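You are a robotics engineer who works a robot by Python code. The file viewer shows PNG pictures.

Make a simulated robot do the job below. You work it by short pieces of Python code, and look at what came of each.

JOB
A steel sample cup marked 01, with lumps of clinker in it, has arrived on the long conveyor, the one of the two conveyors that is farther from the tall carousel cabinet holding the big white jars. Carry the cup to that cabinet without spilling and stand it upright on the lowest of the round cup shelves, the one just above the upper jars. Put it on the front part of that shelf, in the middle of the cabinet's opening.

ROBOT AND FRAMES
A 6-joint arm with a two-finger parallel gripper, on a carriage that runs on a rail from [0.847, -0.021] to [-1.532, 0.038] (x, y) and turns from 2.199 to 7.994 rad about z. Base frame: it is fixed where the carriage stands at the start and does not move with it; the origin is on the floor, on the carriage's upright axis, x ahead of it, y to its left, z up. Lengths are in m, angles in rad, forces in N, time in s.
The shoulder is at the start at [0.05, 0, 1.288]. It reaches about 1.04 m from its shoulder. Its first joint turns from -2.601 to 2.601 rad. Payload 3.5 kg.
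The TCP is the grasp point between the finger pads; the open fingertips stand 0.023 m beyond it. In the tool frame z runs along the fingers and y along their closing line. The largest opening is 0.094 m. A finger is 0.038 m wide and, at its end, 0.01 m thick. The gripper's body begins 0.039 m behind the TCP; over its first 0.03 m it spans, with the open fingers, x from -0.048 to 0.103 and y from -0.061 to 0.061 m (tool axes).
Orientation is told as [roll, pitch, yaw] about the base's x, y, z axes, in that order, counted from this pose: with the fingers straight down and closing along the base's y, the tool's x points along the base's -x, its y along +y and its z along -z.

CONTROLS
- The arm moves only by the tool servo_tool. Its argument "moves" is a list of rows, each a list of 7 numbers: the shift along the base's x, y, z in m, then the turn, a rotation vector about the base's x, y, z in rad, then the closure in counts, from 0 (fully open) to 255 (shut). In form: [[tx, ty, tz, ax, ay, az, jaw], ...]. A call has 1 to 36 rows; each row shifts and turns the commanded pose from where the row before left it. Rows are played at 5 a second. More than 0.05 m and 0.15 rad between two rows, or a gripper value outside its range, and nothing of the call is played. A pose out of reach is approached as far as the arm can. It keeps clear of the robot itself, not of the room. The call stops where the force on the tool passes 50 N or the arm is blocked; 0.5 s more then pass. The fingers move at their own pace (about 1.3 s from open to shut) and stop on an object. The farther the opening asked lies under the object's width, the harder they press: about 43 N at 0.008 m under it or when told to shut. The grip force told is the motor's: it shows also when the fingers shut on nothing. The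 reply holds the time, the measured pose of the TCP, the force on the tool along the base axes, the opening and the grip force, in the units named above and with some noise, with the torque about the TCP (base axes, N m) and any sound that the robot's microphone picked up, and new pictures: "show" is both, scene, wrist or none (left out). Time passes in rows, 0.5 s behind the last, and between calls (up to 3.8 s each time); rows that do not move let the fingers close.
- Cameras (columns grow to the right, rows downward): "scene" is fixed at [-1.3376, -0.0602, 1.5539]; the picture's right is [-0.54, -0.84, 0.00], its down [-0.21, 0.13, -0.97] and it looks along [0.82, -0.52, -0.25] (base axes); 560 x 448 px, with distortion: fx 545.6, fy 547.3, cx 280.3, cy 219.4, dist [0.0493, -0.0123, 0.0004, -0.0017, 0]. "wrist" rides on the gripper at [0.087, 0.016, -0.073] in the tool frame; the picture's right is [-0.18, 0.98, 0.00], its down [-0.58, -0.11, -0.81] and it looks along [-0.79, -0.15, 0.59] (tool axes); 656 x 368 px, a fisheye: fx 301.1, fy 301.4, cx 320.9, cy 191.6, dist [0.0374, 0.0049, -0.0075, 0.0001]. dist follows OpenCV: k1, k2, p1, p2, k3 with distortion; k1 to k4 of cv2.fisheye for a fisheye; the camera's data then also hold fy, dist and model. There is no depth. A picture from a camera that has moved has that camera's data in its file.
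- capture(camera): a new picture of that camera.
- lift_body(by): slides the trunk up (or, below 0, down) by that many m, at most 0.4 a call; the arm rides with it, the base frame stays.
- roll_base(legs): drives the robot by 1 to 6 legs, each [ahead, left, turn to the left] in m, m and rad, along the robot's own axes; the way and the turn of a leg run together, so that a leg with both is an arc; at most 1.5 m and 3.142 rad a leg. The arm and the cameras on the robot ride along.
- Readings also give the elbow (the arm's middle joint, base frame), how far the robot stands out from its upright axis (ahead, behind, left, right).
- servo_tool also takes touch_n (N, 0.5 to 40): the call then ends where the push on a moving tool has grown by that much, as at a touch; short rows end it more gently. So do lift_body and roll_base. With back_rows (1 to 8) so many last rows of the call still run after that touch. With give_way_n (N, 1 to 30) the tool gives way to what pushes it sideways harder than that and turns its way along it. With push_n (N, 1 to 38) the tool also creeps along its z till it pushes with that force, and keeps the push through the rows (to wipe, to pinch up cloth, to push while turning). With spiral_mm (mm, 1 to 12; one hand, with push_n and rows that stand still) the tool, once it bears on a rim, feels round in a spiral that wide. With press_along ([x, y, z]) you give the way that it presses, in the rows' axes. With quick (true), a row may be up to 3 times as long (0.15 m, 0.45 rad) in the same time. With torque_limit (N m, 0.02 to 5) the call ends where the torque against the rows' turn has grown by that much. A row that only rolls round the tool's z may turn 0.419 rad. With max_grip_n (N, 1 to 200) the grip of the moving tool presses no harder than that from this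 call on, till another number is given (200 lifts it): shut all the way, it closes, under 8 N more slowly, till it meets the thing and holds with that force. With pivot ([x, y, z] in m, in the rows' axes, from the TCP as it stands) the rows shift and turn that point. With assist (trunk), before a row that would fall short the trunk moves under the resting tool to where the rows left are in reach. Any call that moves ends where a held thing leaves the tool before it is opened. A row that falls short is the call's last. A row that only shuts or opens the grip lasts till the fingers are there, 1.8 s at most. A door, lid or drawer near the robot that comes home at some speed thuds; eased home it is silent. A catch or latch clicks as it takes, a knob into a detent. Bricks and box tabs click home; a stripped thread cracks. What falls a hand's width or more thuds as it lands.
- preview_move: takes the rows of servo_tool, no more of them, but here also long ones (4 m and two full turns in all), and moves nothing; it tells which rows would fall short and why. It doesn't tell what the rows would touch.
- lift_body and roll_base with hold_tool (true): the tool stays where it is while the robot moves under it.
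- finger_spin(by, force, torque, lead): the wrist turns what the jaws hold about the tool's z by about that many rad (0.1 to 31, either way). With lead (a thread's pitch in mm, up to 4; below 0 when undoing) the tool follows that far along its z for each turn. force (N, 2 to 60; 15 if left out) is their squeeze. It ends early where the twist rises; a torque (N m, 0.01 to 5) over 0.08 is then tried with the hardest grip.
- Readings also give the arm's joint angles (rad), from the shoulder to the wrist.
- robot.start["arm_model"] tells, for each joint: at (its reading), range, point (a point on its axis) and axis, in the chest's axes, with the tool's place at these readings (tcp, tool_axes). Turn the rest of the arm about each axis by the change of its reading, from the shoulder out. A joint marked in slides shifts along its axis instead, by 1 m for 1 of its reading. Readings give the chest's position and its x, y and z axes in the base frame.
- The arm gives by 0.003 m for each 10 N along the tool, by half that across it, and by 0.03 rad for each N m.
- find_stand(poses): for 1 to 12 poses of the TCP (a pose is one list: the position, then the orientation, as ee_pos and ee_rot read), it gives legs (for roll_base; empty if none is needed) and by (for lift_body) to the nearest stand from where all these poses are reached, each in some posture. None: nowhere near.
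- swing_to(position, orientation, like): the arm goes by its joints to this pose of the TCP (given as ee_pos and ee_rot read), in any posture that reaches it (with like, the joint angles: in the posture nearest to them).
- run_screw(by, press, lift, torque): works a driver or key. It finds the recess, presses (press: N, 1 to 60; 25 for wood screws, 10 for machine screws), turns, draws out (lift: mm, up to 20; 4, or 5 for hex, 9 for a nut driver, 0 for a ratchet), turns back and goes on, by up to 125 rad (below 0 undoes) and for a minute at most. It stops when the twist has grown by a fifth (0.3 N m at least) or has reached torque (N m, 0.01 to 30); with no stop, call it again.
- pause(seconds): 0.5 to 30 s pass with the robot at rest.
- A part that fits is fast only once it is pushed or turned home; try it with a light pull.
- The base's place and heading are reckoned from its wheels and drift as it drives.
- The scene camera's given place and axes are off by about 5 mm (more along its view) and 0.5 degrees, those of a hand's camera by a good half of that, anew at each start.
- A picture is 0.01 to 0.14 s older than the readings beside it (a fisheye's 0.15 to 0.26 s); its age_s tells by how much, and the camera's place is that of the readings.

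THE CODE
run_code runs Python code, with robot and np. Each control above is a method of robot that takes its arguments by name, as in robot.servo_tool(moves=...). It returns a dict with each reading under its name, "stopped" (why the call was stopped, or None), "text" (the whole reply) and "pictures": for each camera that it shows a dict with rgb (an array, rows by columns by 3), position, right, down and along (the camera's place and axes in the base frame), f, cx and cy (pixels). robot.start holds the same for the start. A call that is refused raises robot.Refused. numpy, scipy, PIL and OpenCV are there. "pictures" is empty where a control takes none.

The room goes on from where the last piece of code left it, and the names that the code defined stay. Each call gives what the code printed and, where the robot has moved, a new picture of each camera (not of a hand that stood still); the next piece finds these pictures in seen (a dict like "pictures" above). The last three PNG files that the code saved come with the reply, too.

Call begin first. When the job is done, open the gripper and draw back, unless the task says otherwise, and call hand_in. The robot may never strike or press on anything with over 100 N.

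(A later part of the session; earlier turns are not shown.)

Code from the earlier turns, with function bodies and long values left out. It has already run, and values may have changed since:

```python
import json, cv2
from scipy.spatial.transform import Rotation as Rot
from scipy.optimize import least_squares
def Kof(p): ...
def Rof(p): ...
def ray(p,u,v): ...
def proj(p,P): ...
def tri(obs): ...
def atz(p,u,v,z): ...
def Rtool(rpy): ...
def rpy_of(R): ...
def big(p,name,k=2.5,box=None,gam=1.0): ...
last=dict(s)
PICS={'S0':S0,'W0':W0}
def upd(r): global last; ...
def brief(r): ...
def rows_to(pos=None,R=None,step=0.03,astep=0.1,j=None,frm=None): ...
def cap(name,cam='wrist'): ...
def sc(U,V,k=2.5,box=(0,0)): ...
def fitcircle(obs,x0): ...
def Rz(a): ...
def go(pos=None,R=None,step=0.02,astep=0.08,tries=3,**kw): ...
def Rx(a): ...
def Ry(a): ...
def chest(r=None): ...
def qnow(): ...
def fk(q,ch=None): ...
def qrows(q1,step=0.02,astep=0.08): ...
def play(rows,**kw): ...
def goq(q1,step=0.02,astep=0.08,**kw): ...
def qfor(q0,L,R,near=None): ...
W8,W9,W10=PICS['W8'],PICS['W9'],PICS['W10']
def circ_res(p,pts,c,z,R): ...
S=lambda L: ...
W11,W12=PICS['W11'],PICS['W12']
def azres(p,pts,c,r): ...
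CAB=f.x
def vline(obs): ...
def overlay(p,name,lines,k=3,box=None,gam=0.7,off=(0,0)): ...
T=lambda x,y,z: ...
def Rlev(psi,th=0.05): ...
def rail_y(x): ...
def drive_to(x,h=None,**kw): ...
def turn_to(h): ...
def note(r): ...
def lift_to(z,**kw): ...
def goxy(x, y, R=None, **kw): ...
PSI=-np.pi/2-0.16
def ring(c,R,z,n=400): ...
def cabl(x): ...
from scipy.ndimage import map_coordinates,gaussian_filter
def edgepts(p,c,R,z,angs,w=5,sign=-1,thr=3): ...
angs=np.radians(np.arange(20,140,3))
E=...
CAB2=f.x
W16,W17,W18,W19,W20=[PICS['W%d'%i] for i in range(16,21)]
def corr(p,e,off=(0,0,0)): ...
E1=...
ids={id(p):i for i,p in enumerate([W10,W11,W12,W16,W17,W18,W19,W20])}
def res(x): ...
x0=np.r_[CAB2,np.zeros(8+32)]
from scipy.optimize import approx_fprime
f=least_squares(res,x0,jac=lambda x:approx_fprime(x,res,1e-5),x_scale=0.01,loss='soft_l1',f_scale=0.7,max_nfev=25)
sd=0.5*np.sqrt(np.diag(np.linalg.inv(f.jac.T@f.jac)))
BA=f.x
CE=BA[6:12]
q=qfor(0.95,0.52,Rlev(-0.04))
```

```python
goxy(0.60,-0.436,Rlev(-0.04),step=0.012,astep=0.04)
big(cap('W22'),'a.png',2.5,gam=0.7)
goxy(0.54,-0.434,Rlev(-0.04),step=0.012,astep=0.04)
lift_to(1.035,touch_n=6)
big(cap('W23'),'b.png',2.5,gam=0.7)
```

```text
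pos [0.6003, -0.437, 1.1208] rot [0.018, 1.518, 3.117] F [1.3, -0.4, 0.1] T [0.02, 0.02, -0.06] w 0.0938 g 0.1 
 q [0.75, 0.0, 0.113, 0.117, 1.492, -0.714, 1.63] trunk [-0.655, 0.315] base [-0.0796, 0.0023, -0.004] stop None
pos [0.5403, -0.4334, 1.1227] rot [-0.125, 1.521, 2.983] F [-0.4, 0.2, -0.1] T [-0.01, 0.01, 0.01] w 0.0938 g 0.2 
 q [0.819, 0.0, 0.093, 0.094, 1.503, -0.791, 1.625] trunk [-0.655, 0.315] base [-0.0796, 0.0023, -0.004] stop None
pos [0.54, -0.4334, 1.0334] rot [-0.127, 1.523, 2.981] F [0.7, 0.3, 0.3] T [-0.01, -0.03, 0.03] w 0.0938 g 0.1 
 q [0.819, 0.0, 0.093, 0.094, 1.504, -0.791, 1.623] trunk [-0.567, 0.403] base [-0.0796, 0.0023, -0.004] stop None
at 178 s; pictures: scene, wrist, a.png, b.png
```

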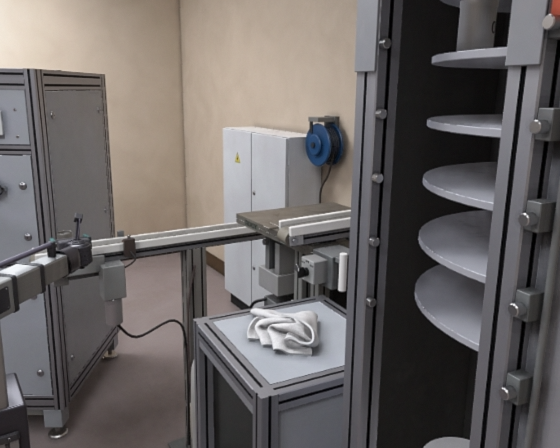

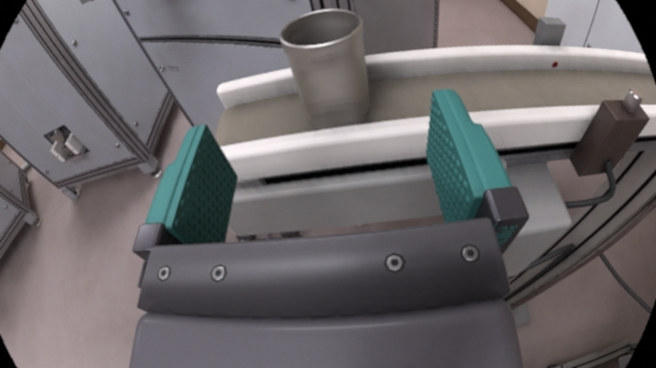

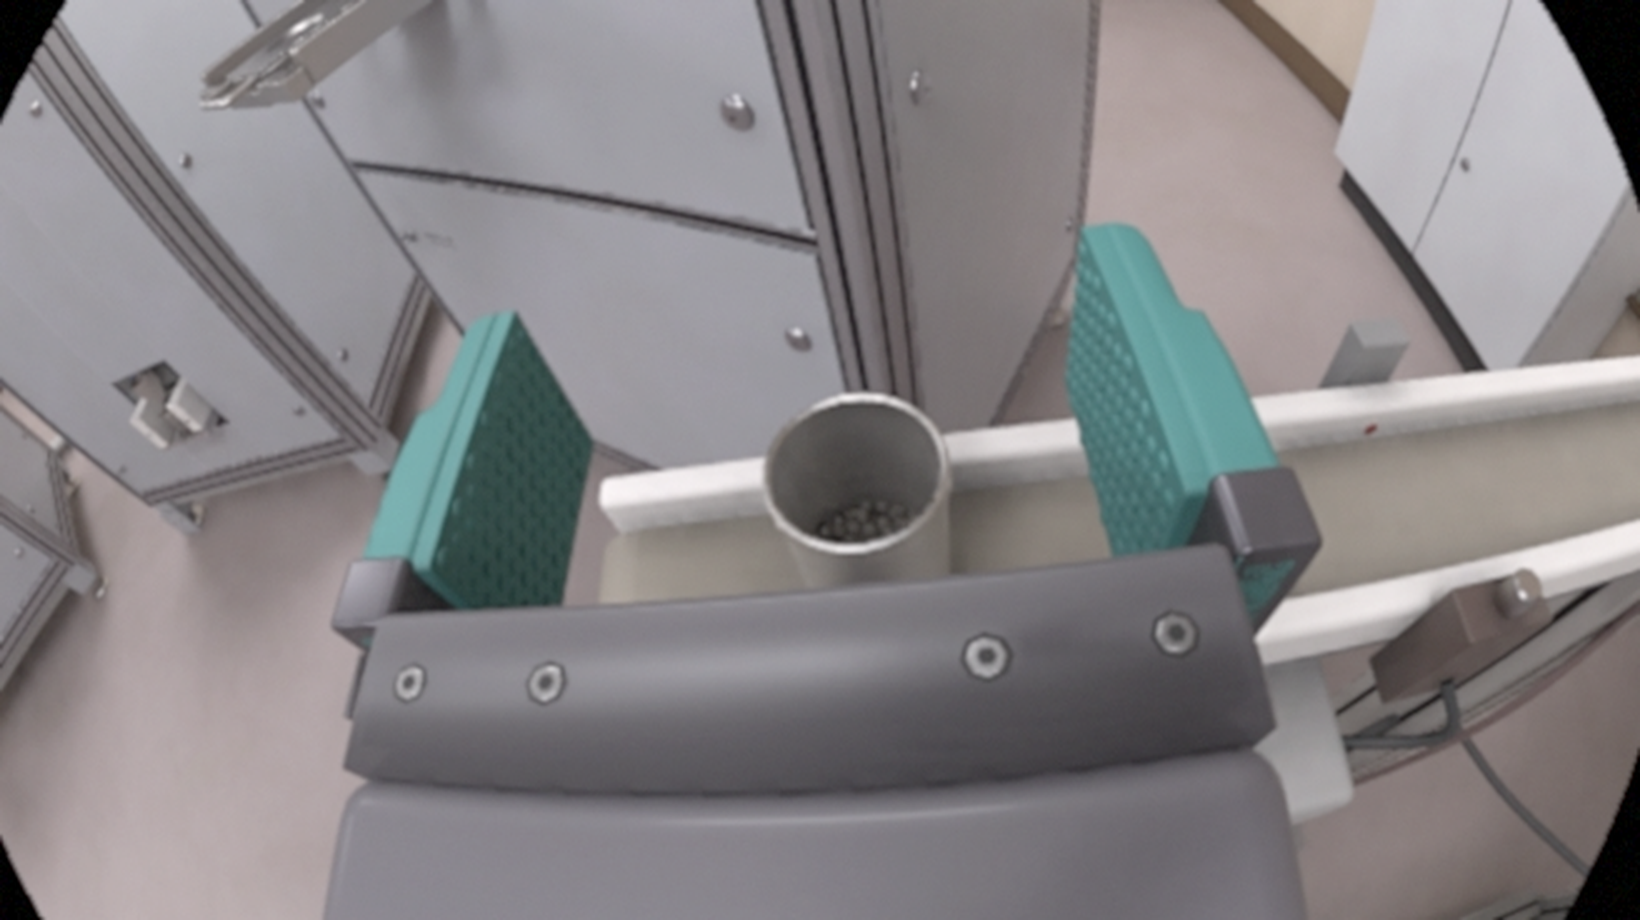

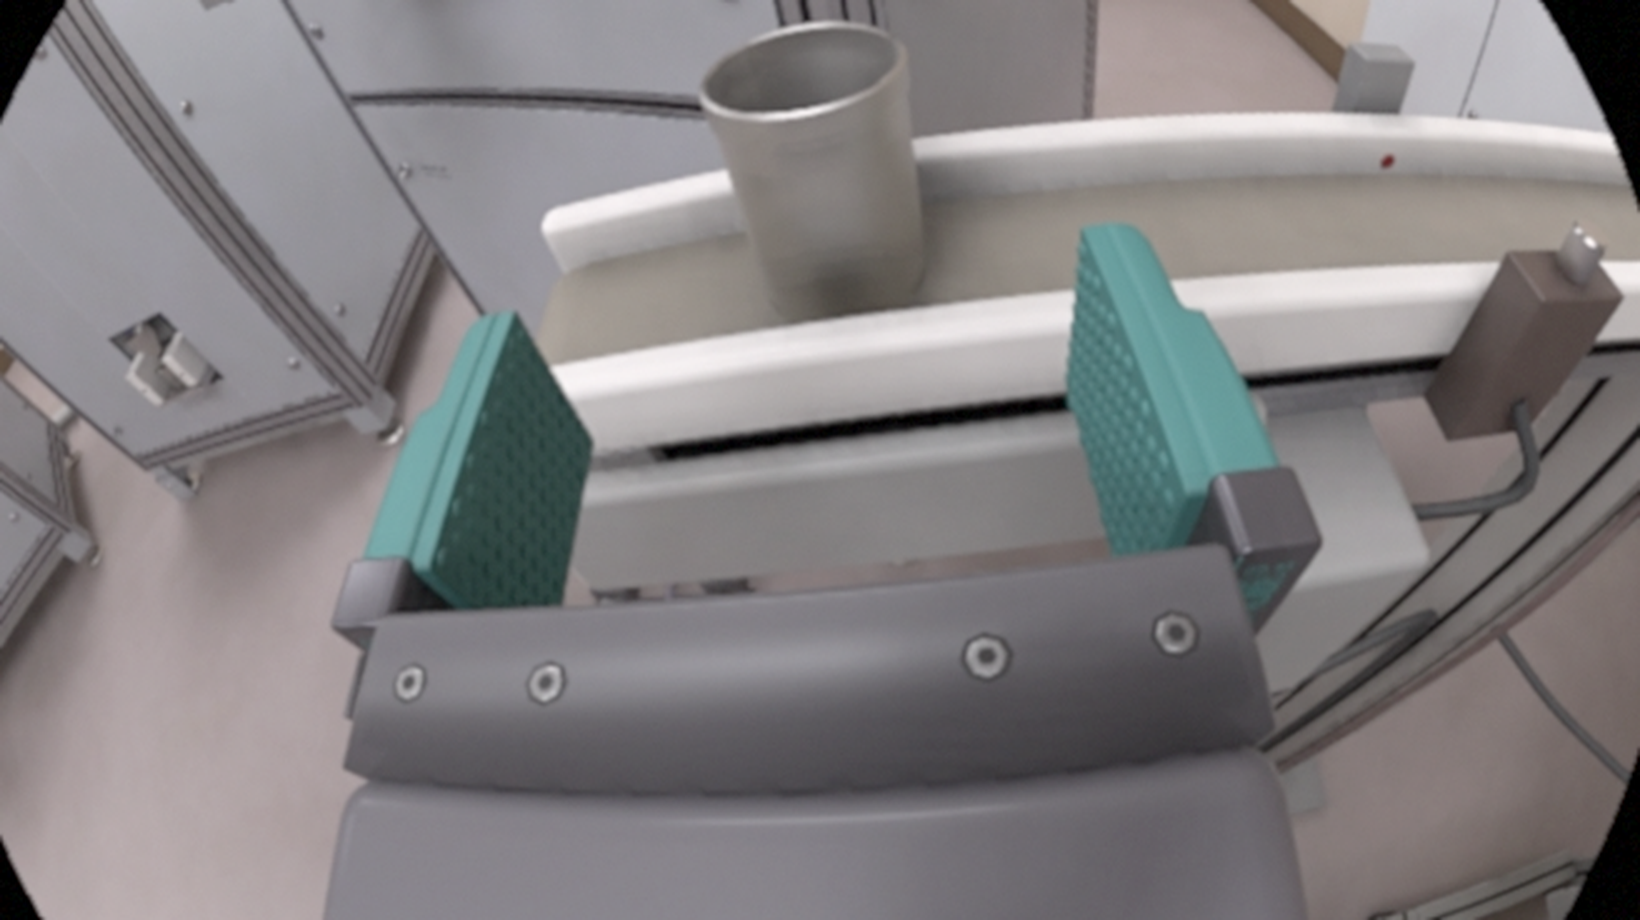

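```python
W21,W22,W23,W3=PICS['W21'],PICS['W22'],PICS['W23'],PICS['W3']
rimobs={'W21':S([(770,280),(845,226),(917,268),(835,327),(790,310),(895,305),(800,241),(895,236)]),
 'W22':S([(764,470),(860,393),(951,465),(850,555),(790,527),(925,522),(795,418),(920,413)]),
 'W23':S([(700,98),(830,22),(908,55),(775,124),(850,105),(750,42)]),
 'W0':[sc(*a,8,(340,40)) for a in [(186,960),(420,1137),(520,738),(250,1088),(620,1082),(660,785),(250,850)]],
 'W1':[sc(*a,8,(270,60)) for a in [(296,750),(728,745),(520,606),(510,918),(350,862),(670,850),(370,652),(650,648)]],
 'W2':S([(654,2),(755,83),(855,2),(690,62),(820,58)]),
 'W3':S([(616,152),(703,75),(791,150),(705,227),(645,207),(765,204)])}
def rimfit(names,e,x0=[0.648,-0.4386,1.043,0.0255]):
    def res(x): return np.array(sum([circ_res(corr(PICS[n],e),rimobs[n],x[:2],x[2],x[3]) for n in names],[]))
    f=least_squares(res,x0,jac=lambda x:approx_fprime(x,res,1e-5),x_scale=0.01);return f.x,np.std(f.fun)
for e in (np.zeros(6),CE):
    print(rimfit(['W21','W22','W23'],e),rimfit(['W0','W1','W2','W3'],e))
x,_=rimfit(['W21','W22','W23'],CE)
def full(c,R,z):
    t=np.linspace(0,2*np.pi,100);return np.c_[c[0]+R*np.cos(t),c[1]+R*np.sin(t),np.full_like(t,z)]
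L=[(full(x,x[3],x[2]),'red')]+[(full(x,x[3]-0.001,x[2]-h),c) for h,c in [(0.07,'cyan'),(0.08,'yellow')]]
overlay(corr(W21,CE),'a.png',L,10,(280,75,400,200),1.0);overlay(corr(W23,CE),'b.png',L,8,(255,0,400,150),1.0)
big(W21,'c.png',10,(280,75,400,200))
```

```text
(array([ 0.6474, -0.4391,  1.0402,  0.026 ]), np.float64(1.322484519465621)) (array([ 0.6481, -0.4388,  1.0437,  0.0254]), np.float64(1.07908979898885))
(array([ 0.6439, -0.44  ,  1.0452,  0.026 ]), np.float64(1.3448420647405963)) (array([ 0.6435, -0.4376,  1.0473,  0.0254]), np.float64(1.0133177265038054))
at 178 s; pictures: a.png, b.png, c.png
```

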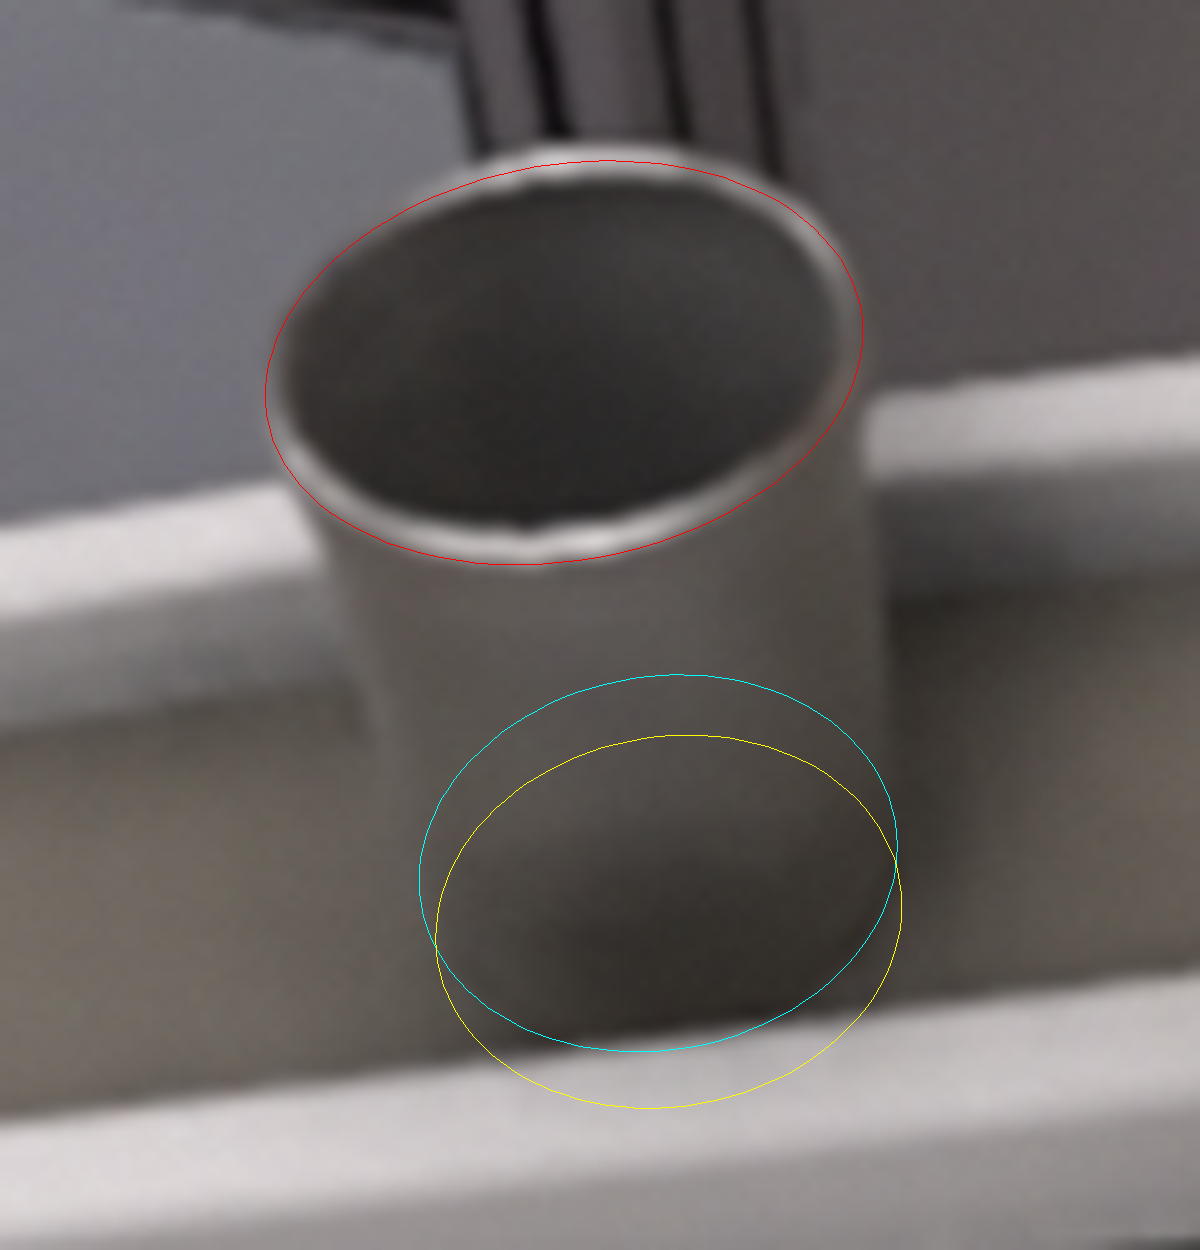

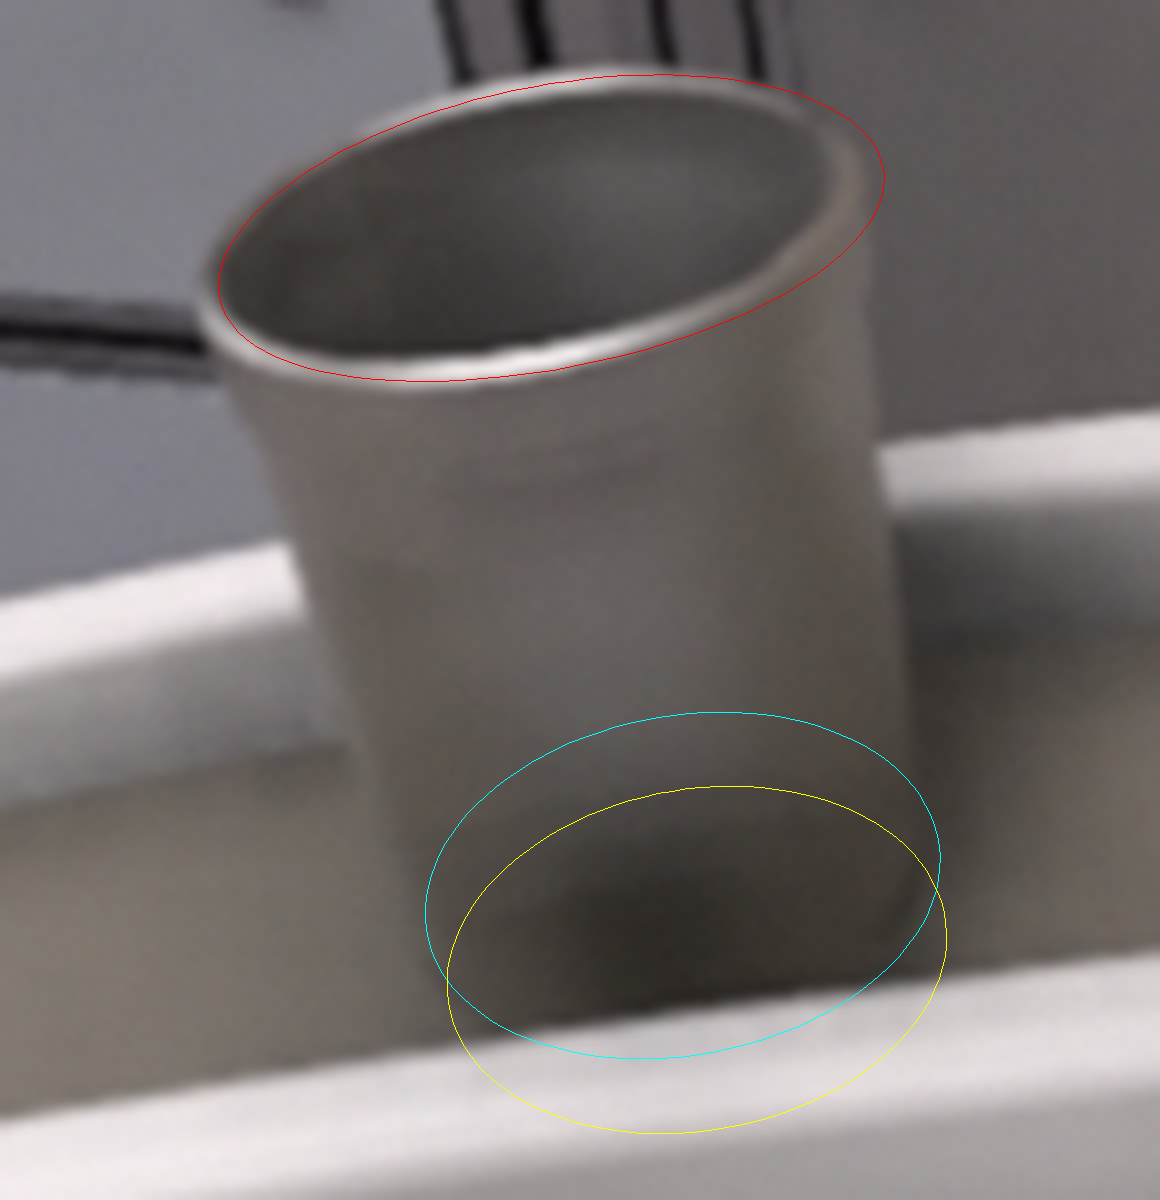

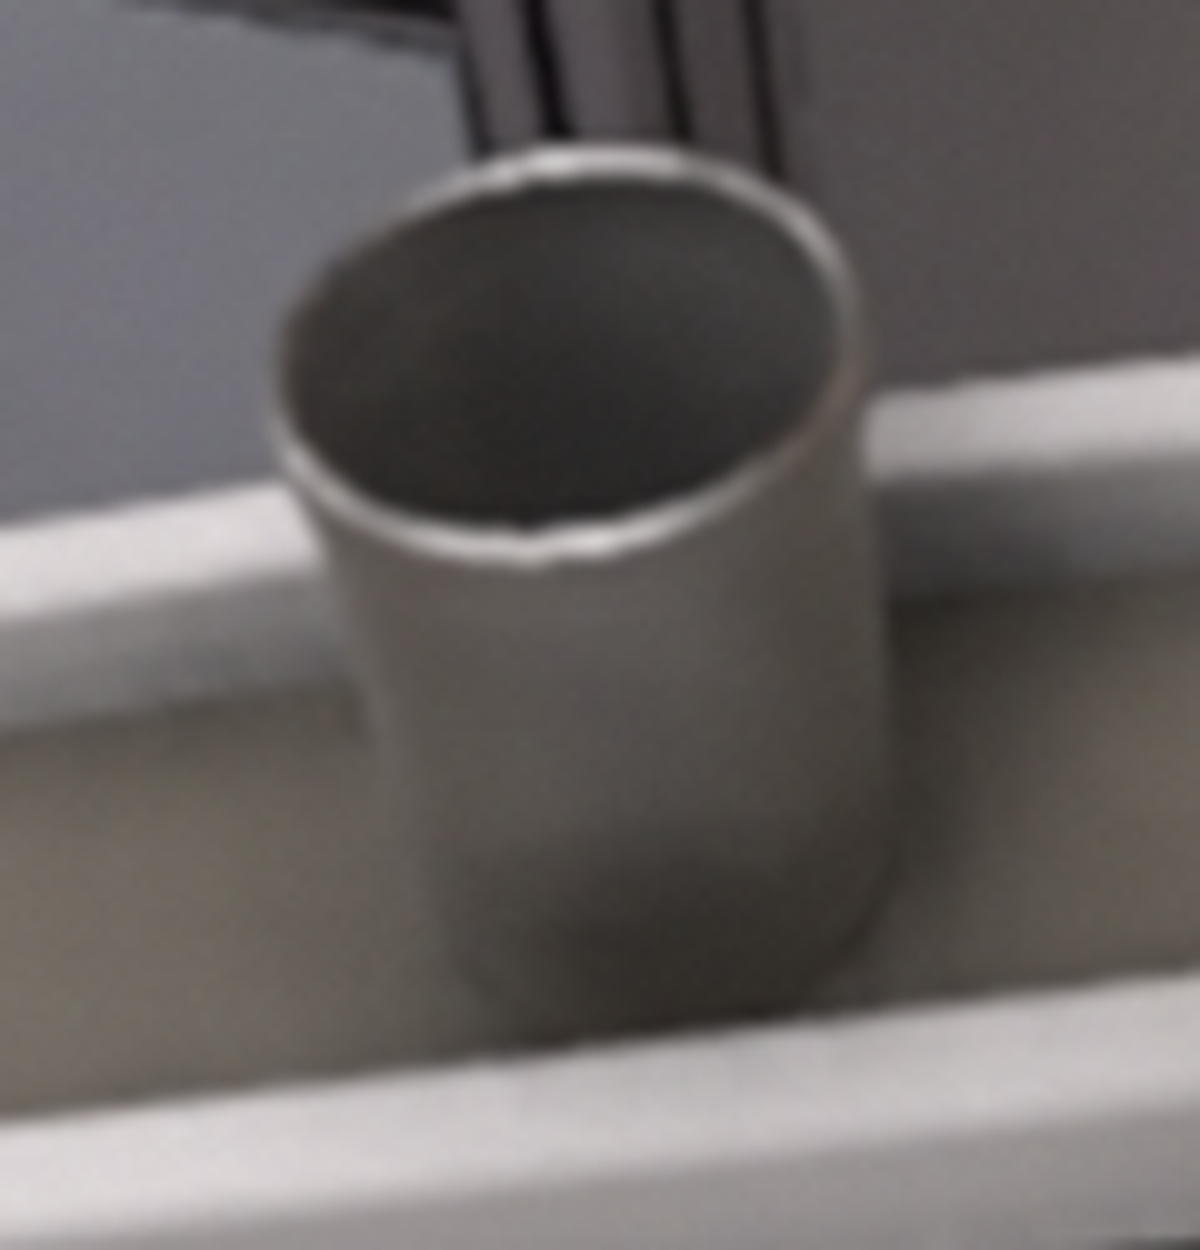

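```python
def hline(obs,x0):
    def res(x):
        o=[]
        for p,L in obs:
            p=corr(p,CE)
            for u,v in L:
                d=ray(p,u,v);t=np.array([x[2],1,0]);n=np.cross(d,t);n/=np.linalg.norm(n)
                o.append(1000*n@(np.array([x[0],-0.44,x[1]])-p['position']))
        return o
    f=least_squares(res,x0);return f.x,np.round(f.fun,1)
print('near rail inner top',hline([(W21,S([(700,470),(850,451),(1050,426),(1300,396)])),(W23,S([(600,361),(800,326),(1000,298),(1300,273)])),(W22,S([(1300,600),(1600,535)]))],[0.61,0.99,0]))
print('near rail outer top',hline([(W21,[sc(300,1215,10,(280,75)),sc(1000,1130,10,(280,75))]),(W23,S([(600,394),(800,360),(1000,331),(1300,303)])),(W22,S([(1300,627),(1600,558)]))],[0.61,0.99,0]))
print('far rail outer top',hline([(W21,S([(700,321),(1000,277),(1400,246)])),(W23,S([(650,186),(1000,128),(1250,114)])),(W22,S([(700,465),(1000,427),(1500,368)]))],[0.69,0.99,0]))
print('far rail foot',hline([(W21,S([(700,372),(1000,330),(1400,293)])),(W23,S([(650,250),(1000,194),(1250,178)])),(W22,S([(700,524),(1000,486),(1500,424)]))],[0.69,0.99,0]))
print('guard outer top',hline([(W21,S([(700,562),(900,539),(1050,521)])),(W23,S([(650,493),(850,462),(1050,437)]))],[0.59,0.95,0]))
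big(W23,'a.png',5,(200,60,500,260),1.3)
```

```text
near rail inner top (array([0.6072, 0.9914, 0.0303]), array([-0.2, -0.3, -0.7, -1.2,  1.1,  0.4, -0.2,  0.2,  0.1,  0.8]))
near rail outer top (array([0.5959, 0.9899, 0.0215]), array([ 0.4,  0.8,  0.4, -0.2, -0.8, -0.2, -1.2,  0.7]))
far rail outer top (array([0.6912, 0.99  , 0.0235]), array([ 0.1, -0.3, -0.4,  0.1, -0.2,  0.3, -0.2,  0.2,  0.2]))
far rail foot (array([0.6744, 0.9745, 0.0282]), array([ 0.3, -0.2, -1. ,  0.3, -0.3,  0.5,  0.2, -0.8,  1. ]))
guard outer top (array([0.5927, 0.9465, 0.0168]), array([-0.4, -0.2,  0.5,  0.9, -0.5, -0.3]))
at 178 s; pictures: a.png
```

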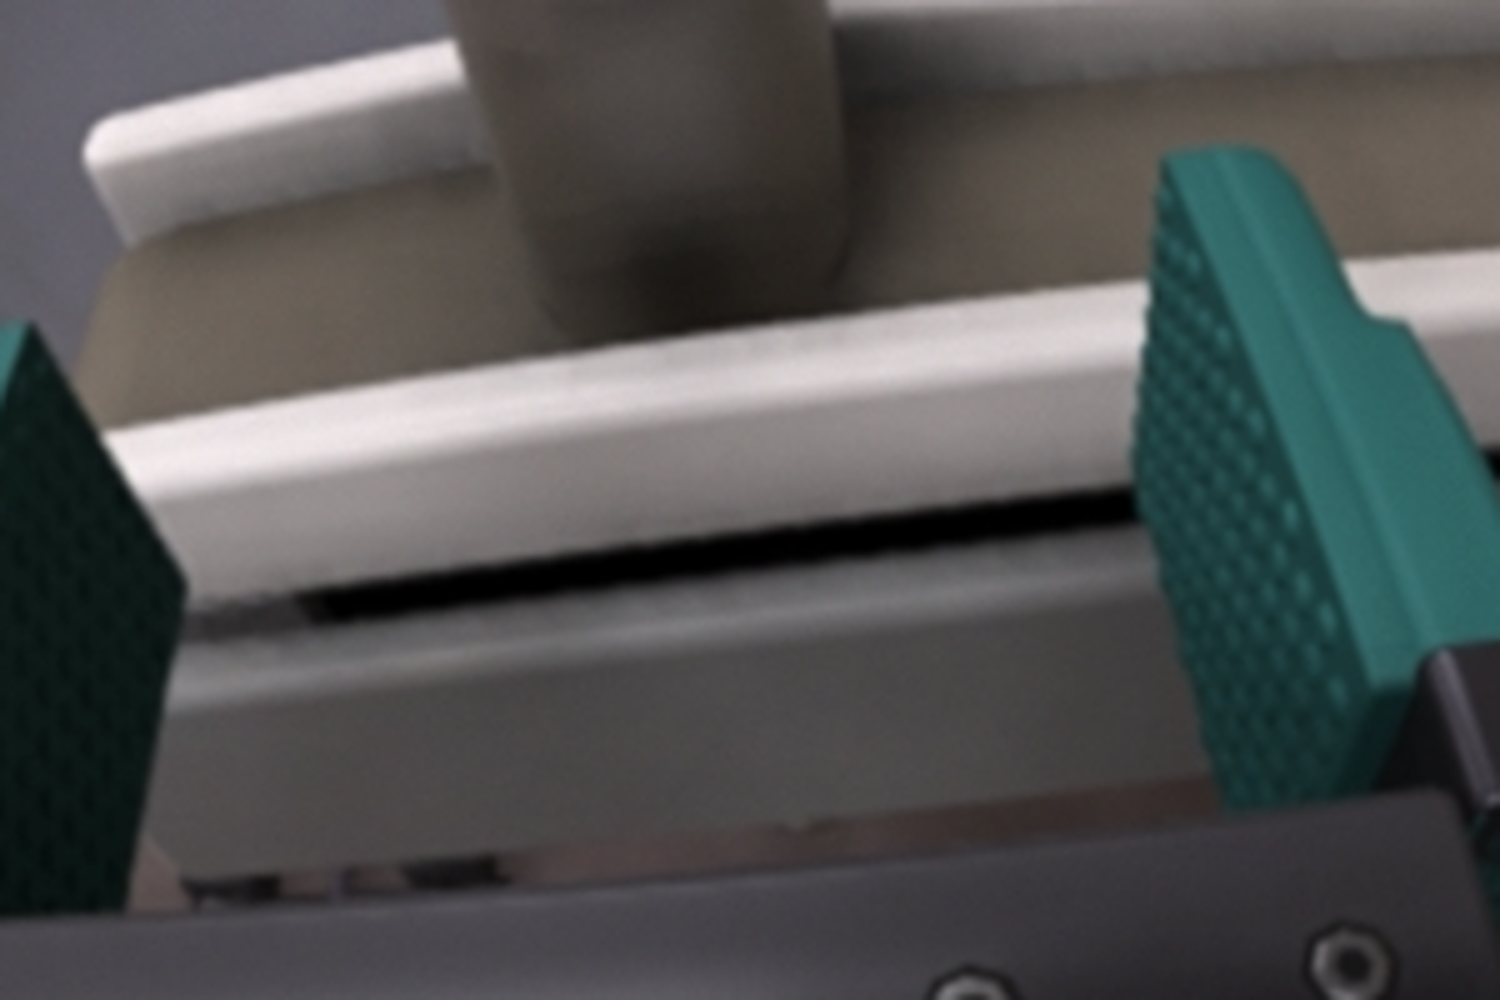

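```python
P=np.array(last['ee_pos']);Rt=Rtool(last['ee_rot'])
pw=cap('tmp')
tips=[(0.019,-0.0469,0.023),(-0.019,-0.0469,0.023),(0.019,0.0469,0.023),(-0.019,0.0469,0.023)]
print(S([(515,312),(594,440),(1083,230),(1067,380)]))
for e in (np.zeros(6),CE): print(proj(corr(pw,e),np.array([P+Rt@np.array(t) for t in tips])))
lift_to(1.023,touch_n=6)
goxy(0.595,-0.4385,Rlev(-0.025),step=0.008,astep=0.04,touch_n=4)
big(cap('W24'),'a.png',2.5,gam=0.8)
```

```text
[(205.7, 124.5), (237.3, 175.7), (432.9, 91.7), (426.5, 151.7)]
[[206.9147 114.3635]
 [239.7079 170.793 ]
 [434.7985  79.5557]
 [428.3598 147.5055]]
[[212.2025 117.9553]
 [242.9033 171.7157]
 [429.9853  85.4174]
 [424.1548 149.4819]]
pos [0.5401, -0.432, 1.0232] rot [-0.129, 1.522, 2.981] F [0.7, 0.0, -0.4] T [-0.04, -0.01, -0.01] w 0.0938 g 0.0 
 q [0.819, 0.0, 0.093, 0.094, 1.503, -0.791, 1.625] trunk [-0.556, 0.414] base [-0.0796, 0.0023, -0.004] stop None
pos [0.5929, -0.4384, 1.0232] rot [0.024, 1.521, 3.133] F [-0.3, -1.4, -0.5] T [0.03, -0.01, -0.01] w 0.0938 g 0.1 
 q [0.761, 0.0, 0.112, 0.115, 1.496, -0.733, 1.627] trunk [-0.556, 0.414] base [-0.0796, 0.0023, -0.004] stop None
at 183 s; pictures: scene, wrist, a.png
```

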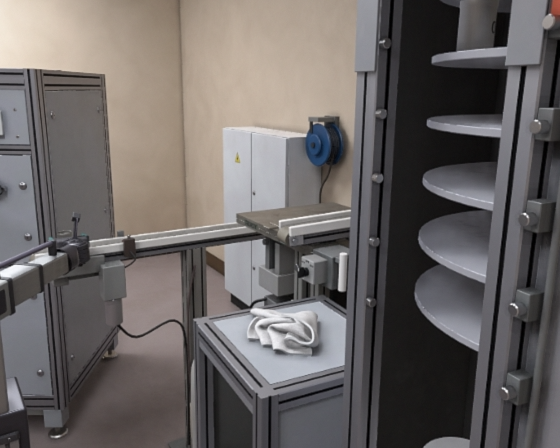

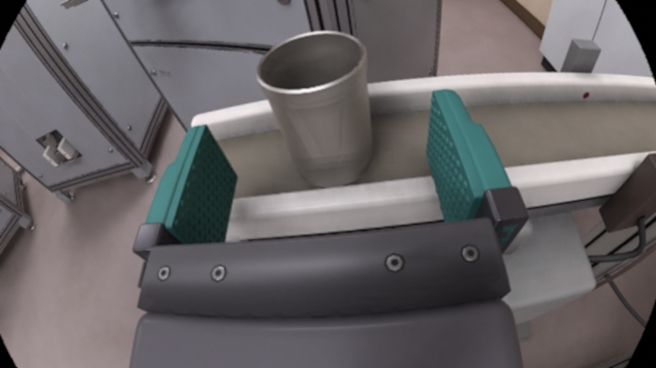

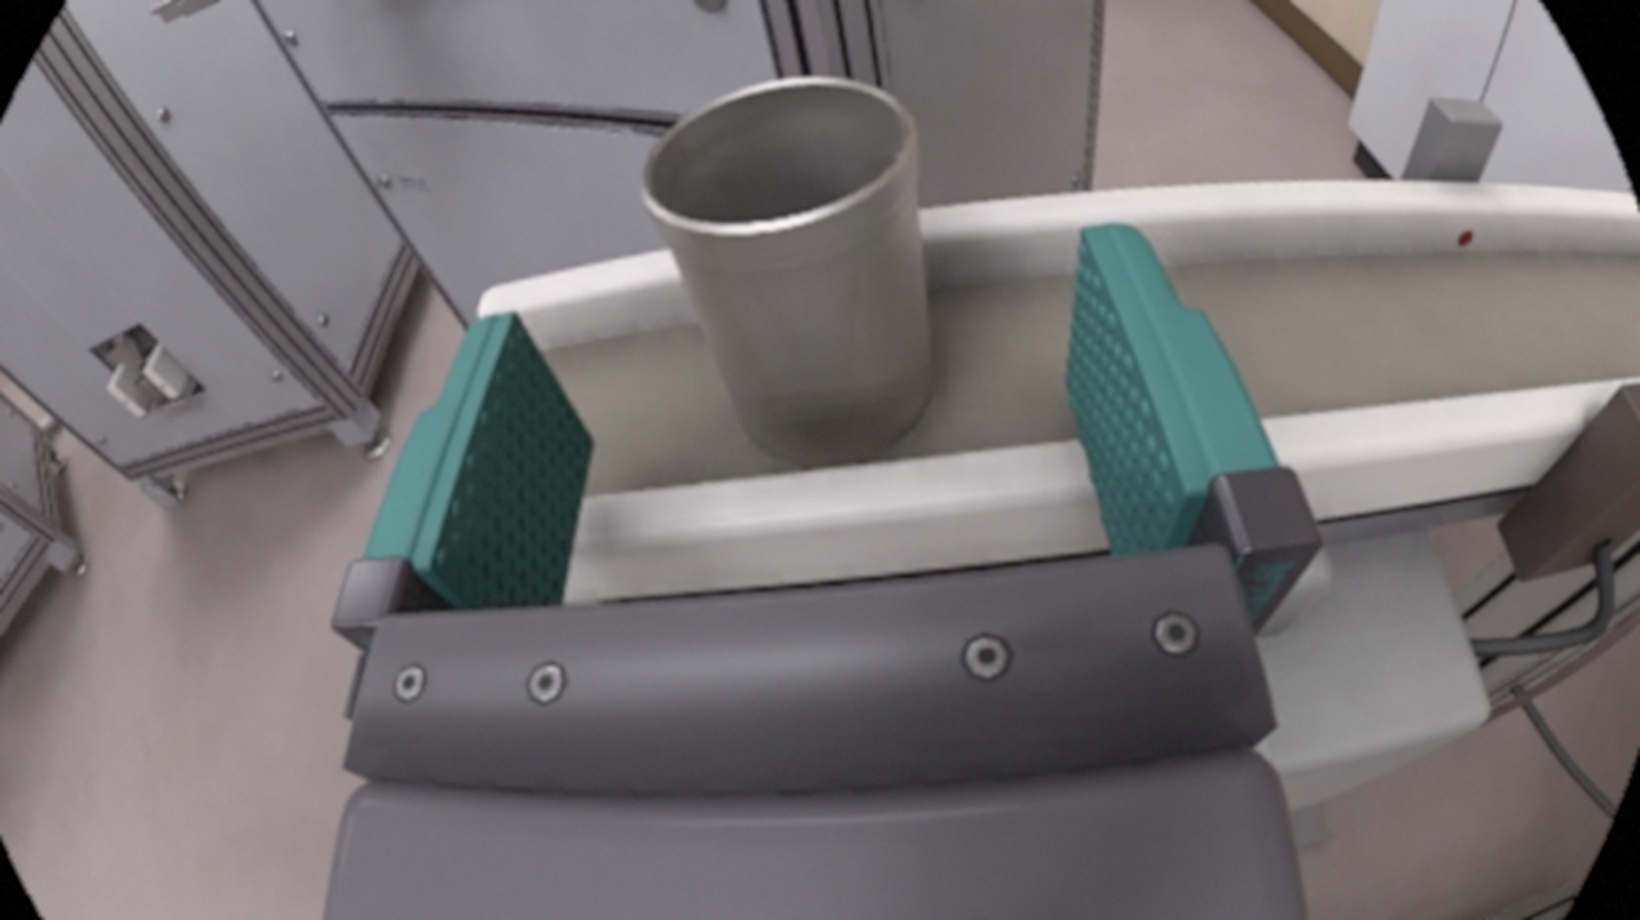

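```python
rimobs['W24']=S([(643,180),(810,76),(918,140),(745,236),(670,222),(850,205),(700,108),(885,92)])
def rim1(name,e,R=0.0258,x0=None):
    def res(x): return np.array(circ_res(corr(PICS[name],e),rimobs[name],x[:2],x[2],R))
    f=least_squares(res,x0 if x0 is not None else [0.646,-0.44,1.042],jac=lambda x:approx_fprime(x,res,1e-5),x_scale=0.01);return f.x,np.std(f.fun)
P=np.array(last['ee_pos']);Rt=Rtool(last['ee_rot'])
for e in (np.zeros(6),CE):
    x,sd=rim1('W24',e);print(x,sd,Rt.T@(x-P), rimfit(['W21','W22','W23','W24'],e))
lift_to(1.020,touch_n=5)
goxy(0.637,-0.4400,Rlev(-0.025),step=0.005,astep=0.04,touch_n=4)
big(cap('W25'),'a.png',2.5,gam=0.8)
```

```text
[ 0.646  -0.4385  1.041 ] 0.7052762032812263 [ 0.0204 -0.0016  0.0521] (array([ 0.6474, -0.4388,  1.0402,  0.026 ]), np.float64(1.2462857259760047))
[ 0.6429 -0.4391  1.046 ] 0.6819164139234212 [ 0.0253 -0.0009  0.0488] (array([ 0.6436, -0.4396,  1.0455,  0.0259]), np.float64(1.3193791254624503))
pos [0.5937, -0.4378, 1.0213] rot [0.019, 1.517, 3.129] F [-0.6, -0.4, -0.6] T [0.0, 0.0, -0.01] w 0.0938 g 0.2 
 q [0.761, 0.0, 0.113, 0.115, 1.491, -0.733, 1.63] trunk [-0.553, 0.417] base [-0.0796, 0.0023, -0.004] stop None
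pos [0.6371, -0.44, 1.0204] rot [0.029, 1.523, -3.136] F [-1.0, -0.4, -0.2] T [0.02, -0.02, 0.01] w 0.0938 g 0.1 
 q [0.719, 0.0, 0.129, 0.133, 1.496, -0.702, 1.627] trunk [-0.553, 0.417] base [-0.0796, 0.0023, -0.004] stop None
at 186 s; pictures: scene, wrist, a.png
```

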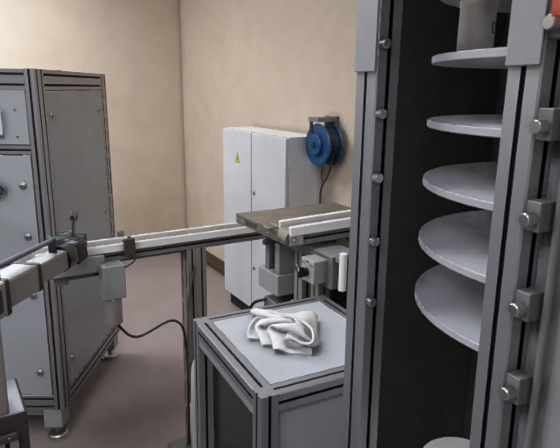

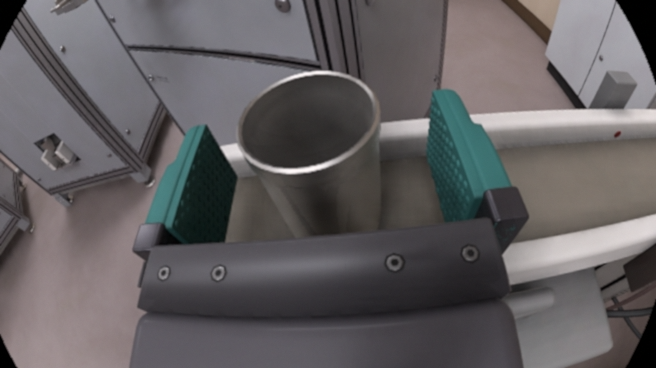

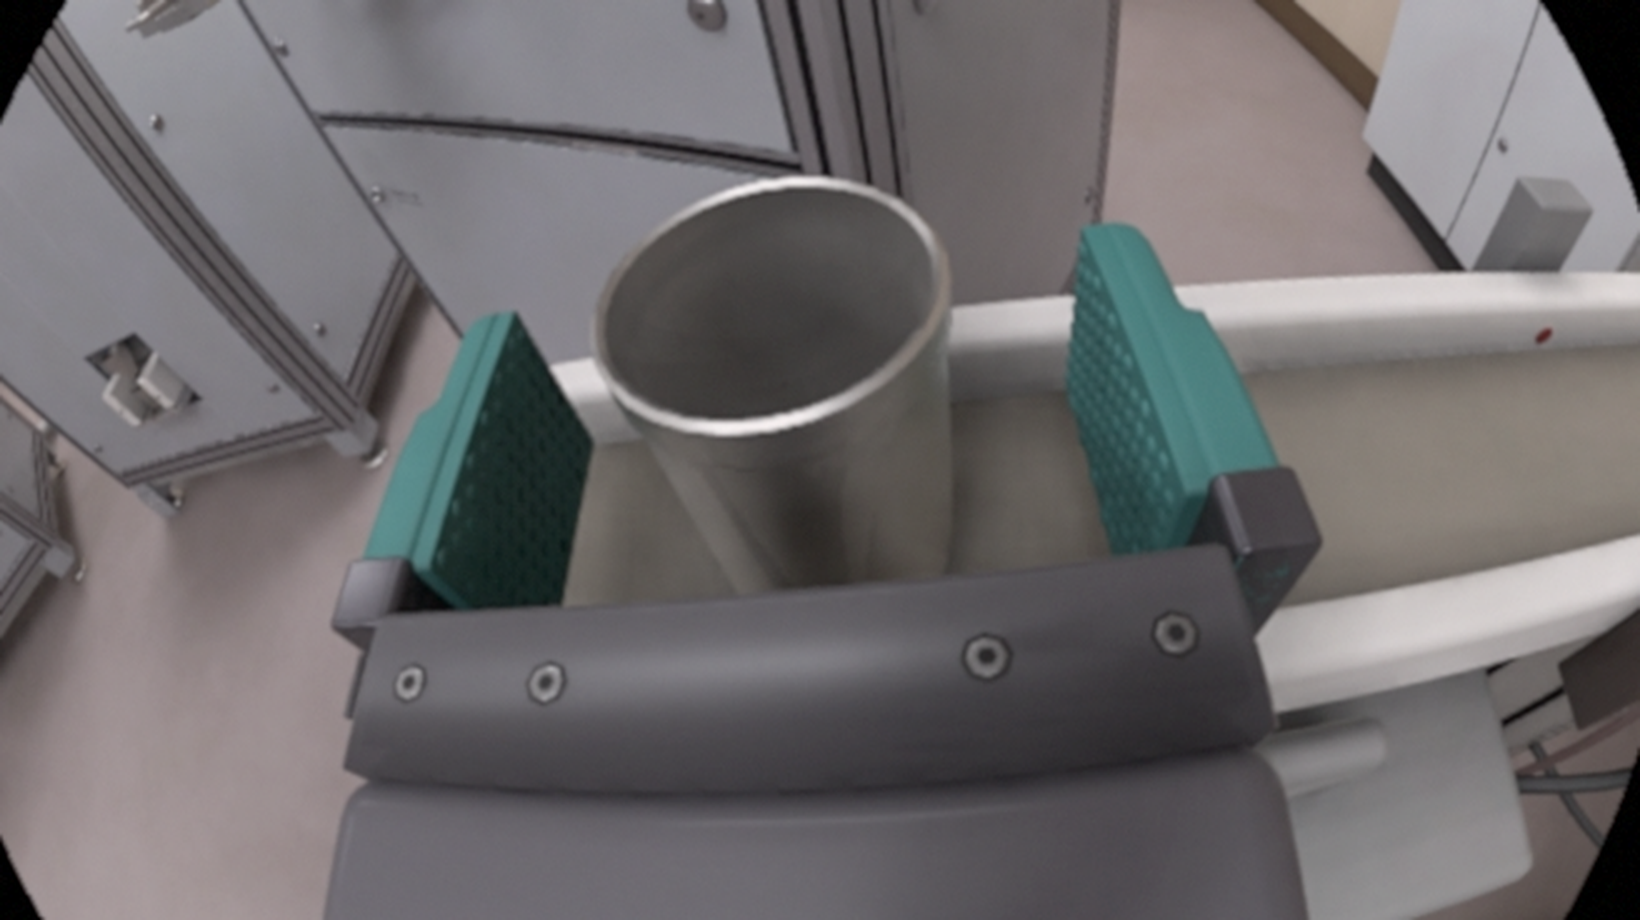

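```python
rimobs['W25']=S([(592,330),(810,176),(951,285),(725,436),(630,408),(880,388),(680,212),(905,203)])
P=np.array(last['ee_pos']);Rt=Rtool(last['ee_rot'])
for e in (np.zeros(6),CE):
    x,sd=rim1('W25',e);print(x,sd,Rt.T@(x-P))
x,_=rim1('W25',CE*0.5);off=Rt.T@(x-P);print(off)
if abs(off[1])>0.001:
    play([[*map(float,Rt[:,1]*off[1]*np.array([1,1,0])),0,0,0,0],[0,0,0,0,0,0,0]])
r=upd(robot.pause(seconds=2));F_empty=np.array(r['force']);print(r['text'])
rows=[[0,0,0,0,0,0,j] for j in (40,70,90,100,108,116,124,132,140)]
play(rows,max_grip_n=30)
jaw=255
play([[0,0,0,0,0,0,255]]*3,max_grip_n=30)
r=upd(robot.pause(seconds=1));print(r['text']);rgrip=dict(r)
big(cap('W26'),'a.png',2.5,gam=0.8)
```

```text
[ 0.6465 -0.4391  1.041 ] 0.41886809588515656 [ 0.021  -0.0011  0.0084]
[ 0.6434 -0.4396  1.0461] 0.36632613447494156 [ 0.026  -0.0006  0.0051]
[ 0.0235 -0.0008  0.0067]
clock: 188.2
ee_pos: [0.6368, -0.4402, 1.0204]
ee_rot: [0.03, 1.523, -3.136]
force: [-0.3, -1.1, 0.5]
mean force: [0.0, -0.04, -0.02]
ft_torque: [-0.02, 0.02, 0.02]
width: 0.0938
grasp_force: 0.2
joint angles: [0.721, 0.0, 0.129, 0.133, 1.496, -0.702, 1.627]
elbow: [0.3875, -0.3701, 1.0292]
trunk travel left (down, up): [-0.553, 0.417]
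robot x, y, heading: [-0.0796, 0.0023, -0.004]
stands out: [1.141, 1.664, 0.22, 0.501]
chest position: [-0.0816, 0.0019, 1.0297]
chest axes: [[1.0, -0.0035, 0.0], [0.0035, 1.0, 0.0], [0.0, 0.0, 1.0]]
pos [0.6376, -0.4402, 1.0204] rot [0.089, 1.522, -3.076] F [-1.2, 0.6, 0.5] T [-0.02, 0.03, -0.02] w 0.0505 g 25.9 
 q [0.719, 0.0, 0.129, 0.133, 1.496, -0.7, 1.625] trunk [-0.553, 0.417] base [-0.0796, 0.0023, -0.004] stop None
pos [0.6376, -0.4402, 1.0204] rot [0.089, 1.522, -3.076] F [-0.7, 0.2, 0.2] T [-0.03, 0.02, -0.01] w 0.0505 g 25.7 
 q [0.719, 0.0, 0.129, 0.133, 1.496, -0.7, 1.625] trunk [-0.553, 0.417] base [-0.0796, 0.0023, -0.004] stop None
clock: 193.3
ee_pos: [0.6376, -0.4402, 1.0204]
ee_rot: [0.087, 1.522, -3.076]
force: [0.0, 0.2, -0.1]
mean force: [-0.16, 0.23, 0.03]
ft_torque: [-0.04, 0.04, 0.0]
width: 0.0505
grasp_force: 25.7
joint angles: [0.719, 0.0, 0.129, 0.133, 1.496, -0.7, 1.625]
elbow: [0.3917, -0.3703, 1.027]
trunk travel left (down, up): [-0.553, 0.417]
robot x, y, heading: [-0.0796, 0.0023, -0.004]
stands out: [1.141, 1.664, 0.22, 0.487]
chest position: [-0.0816, 0.0019, 1.0297]
chest axes: [[1.0, -0.0035, 0.0], [0.0035, 1.0, 0.0], [0.0, 0.0, 1.0]]
at 194 s; pictures: scene, wrist, a.png
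```

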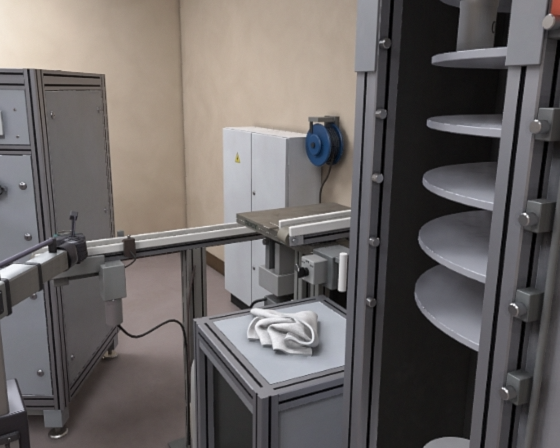

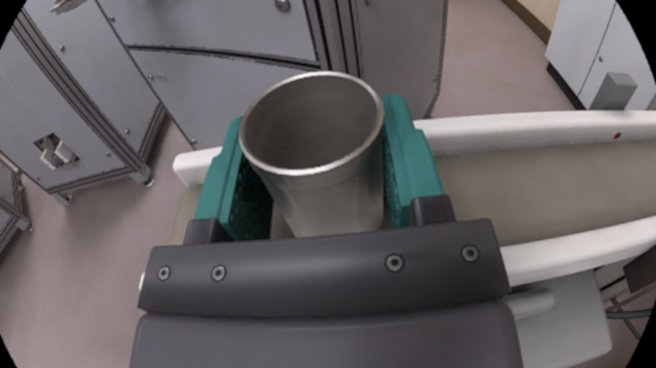

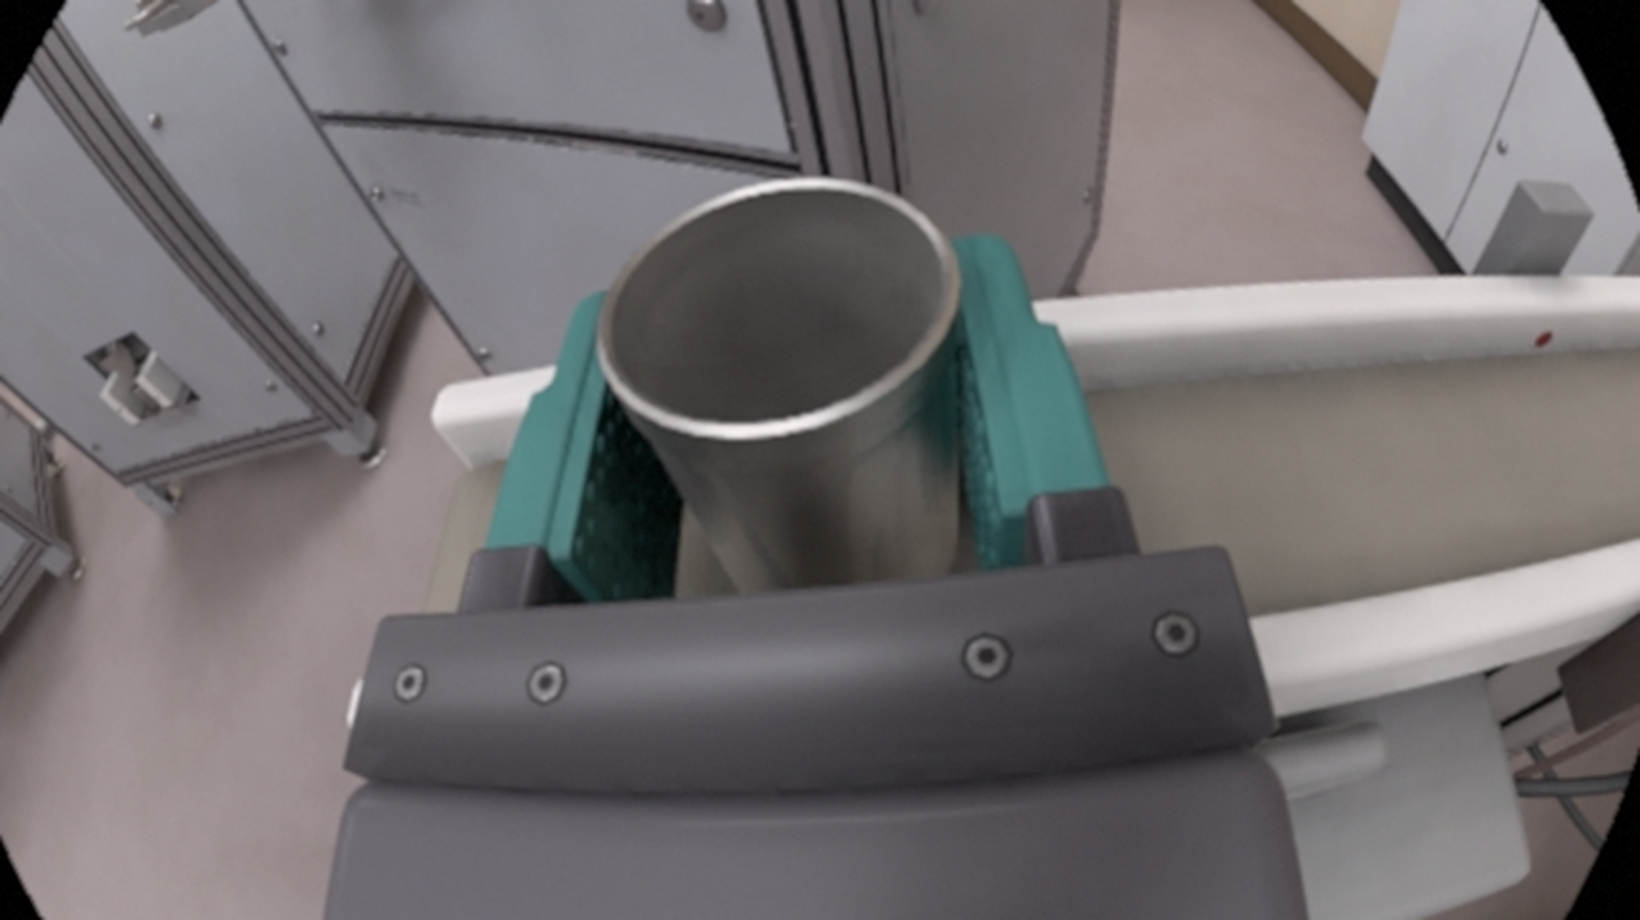

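```python
r=upd(robot.lift_body(by=0.035,touch_n=12));note(r)
r=upd(robot.pause(seconds=2));note(r)
r=upd(robot.lift_body(by=0.10,touch_n=12));note(r)
r=upd(robot.pause(seconds=2));note(r)
p=cap('W27');big(p,'a.png',2.5,gam=0.8)
big(cap('S27','scene'),'b.png',7,(10,130,170,290),0.8)
```

```text
pos [0.6374, -0.441, 1.0548] rot [0.06, 1.523, -3.105] F [-0.5, 0.2, -2.6] T [-0.01, 0.01, -0.01] w 0.0505 g 25.5 
 q [0.719, 0.0, 0.129, 0.133, 1.496, -0.702, 1.625] trunk [-0.588, 0.382] base [-0.0796, 0.0023, -0.004] stop None
  !! ['mean force: [0.07, 0.02, -2.21]']
pos [0.6373, -0.4403, 1.0549] rot [0.062, 1.524, -3.101] F [0.7, 0.2, -1.5] T [0.02, -0.02, -0.05] w 0.0505 g 25.5 
 q [0.719, 0.0, 0.129, 0.133, 1.499, -0.702, 1.623] trunk [-0.588, 0.382] base [-0.0796, 0.0023, -0.004] stop None
pos [0.6388, -0.441, 1.1563] rot [0.062, 1.524, -3.101] F [0.7, 0.5, -2.6] T [0.01, 0.03, 0.0] w 0.0505 g 25.3 
 q [0.721, 0.0, 0.129, 0.133, 1.497, -0.702, 1.623] trunk [-0.688, 0.282] base [-0.0796, 0.0023, -0.004] stop None
  !! ['mean force: [0.06, -0.01, -2.51]']
pos [0.6388, -0.441, 1.1563] rot [0.06, 1.521, -3.103] F [-0.4, 0.3, -2.5] T [0.04, -0.01, 0.01] w 0.0505 g 26.2 
 q [0.721, 0.0, 0.129, 0.133, 1.497, -0.702, 1.623] trunk [-0.688, 0.282] base [-0.0796, 0.0023, -0.004] stop None
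at 208 s; pictures: scene, wrist, a.png, b.png
```

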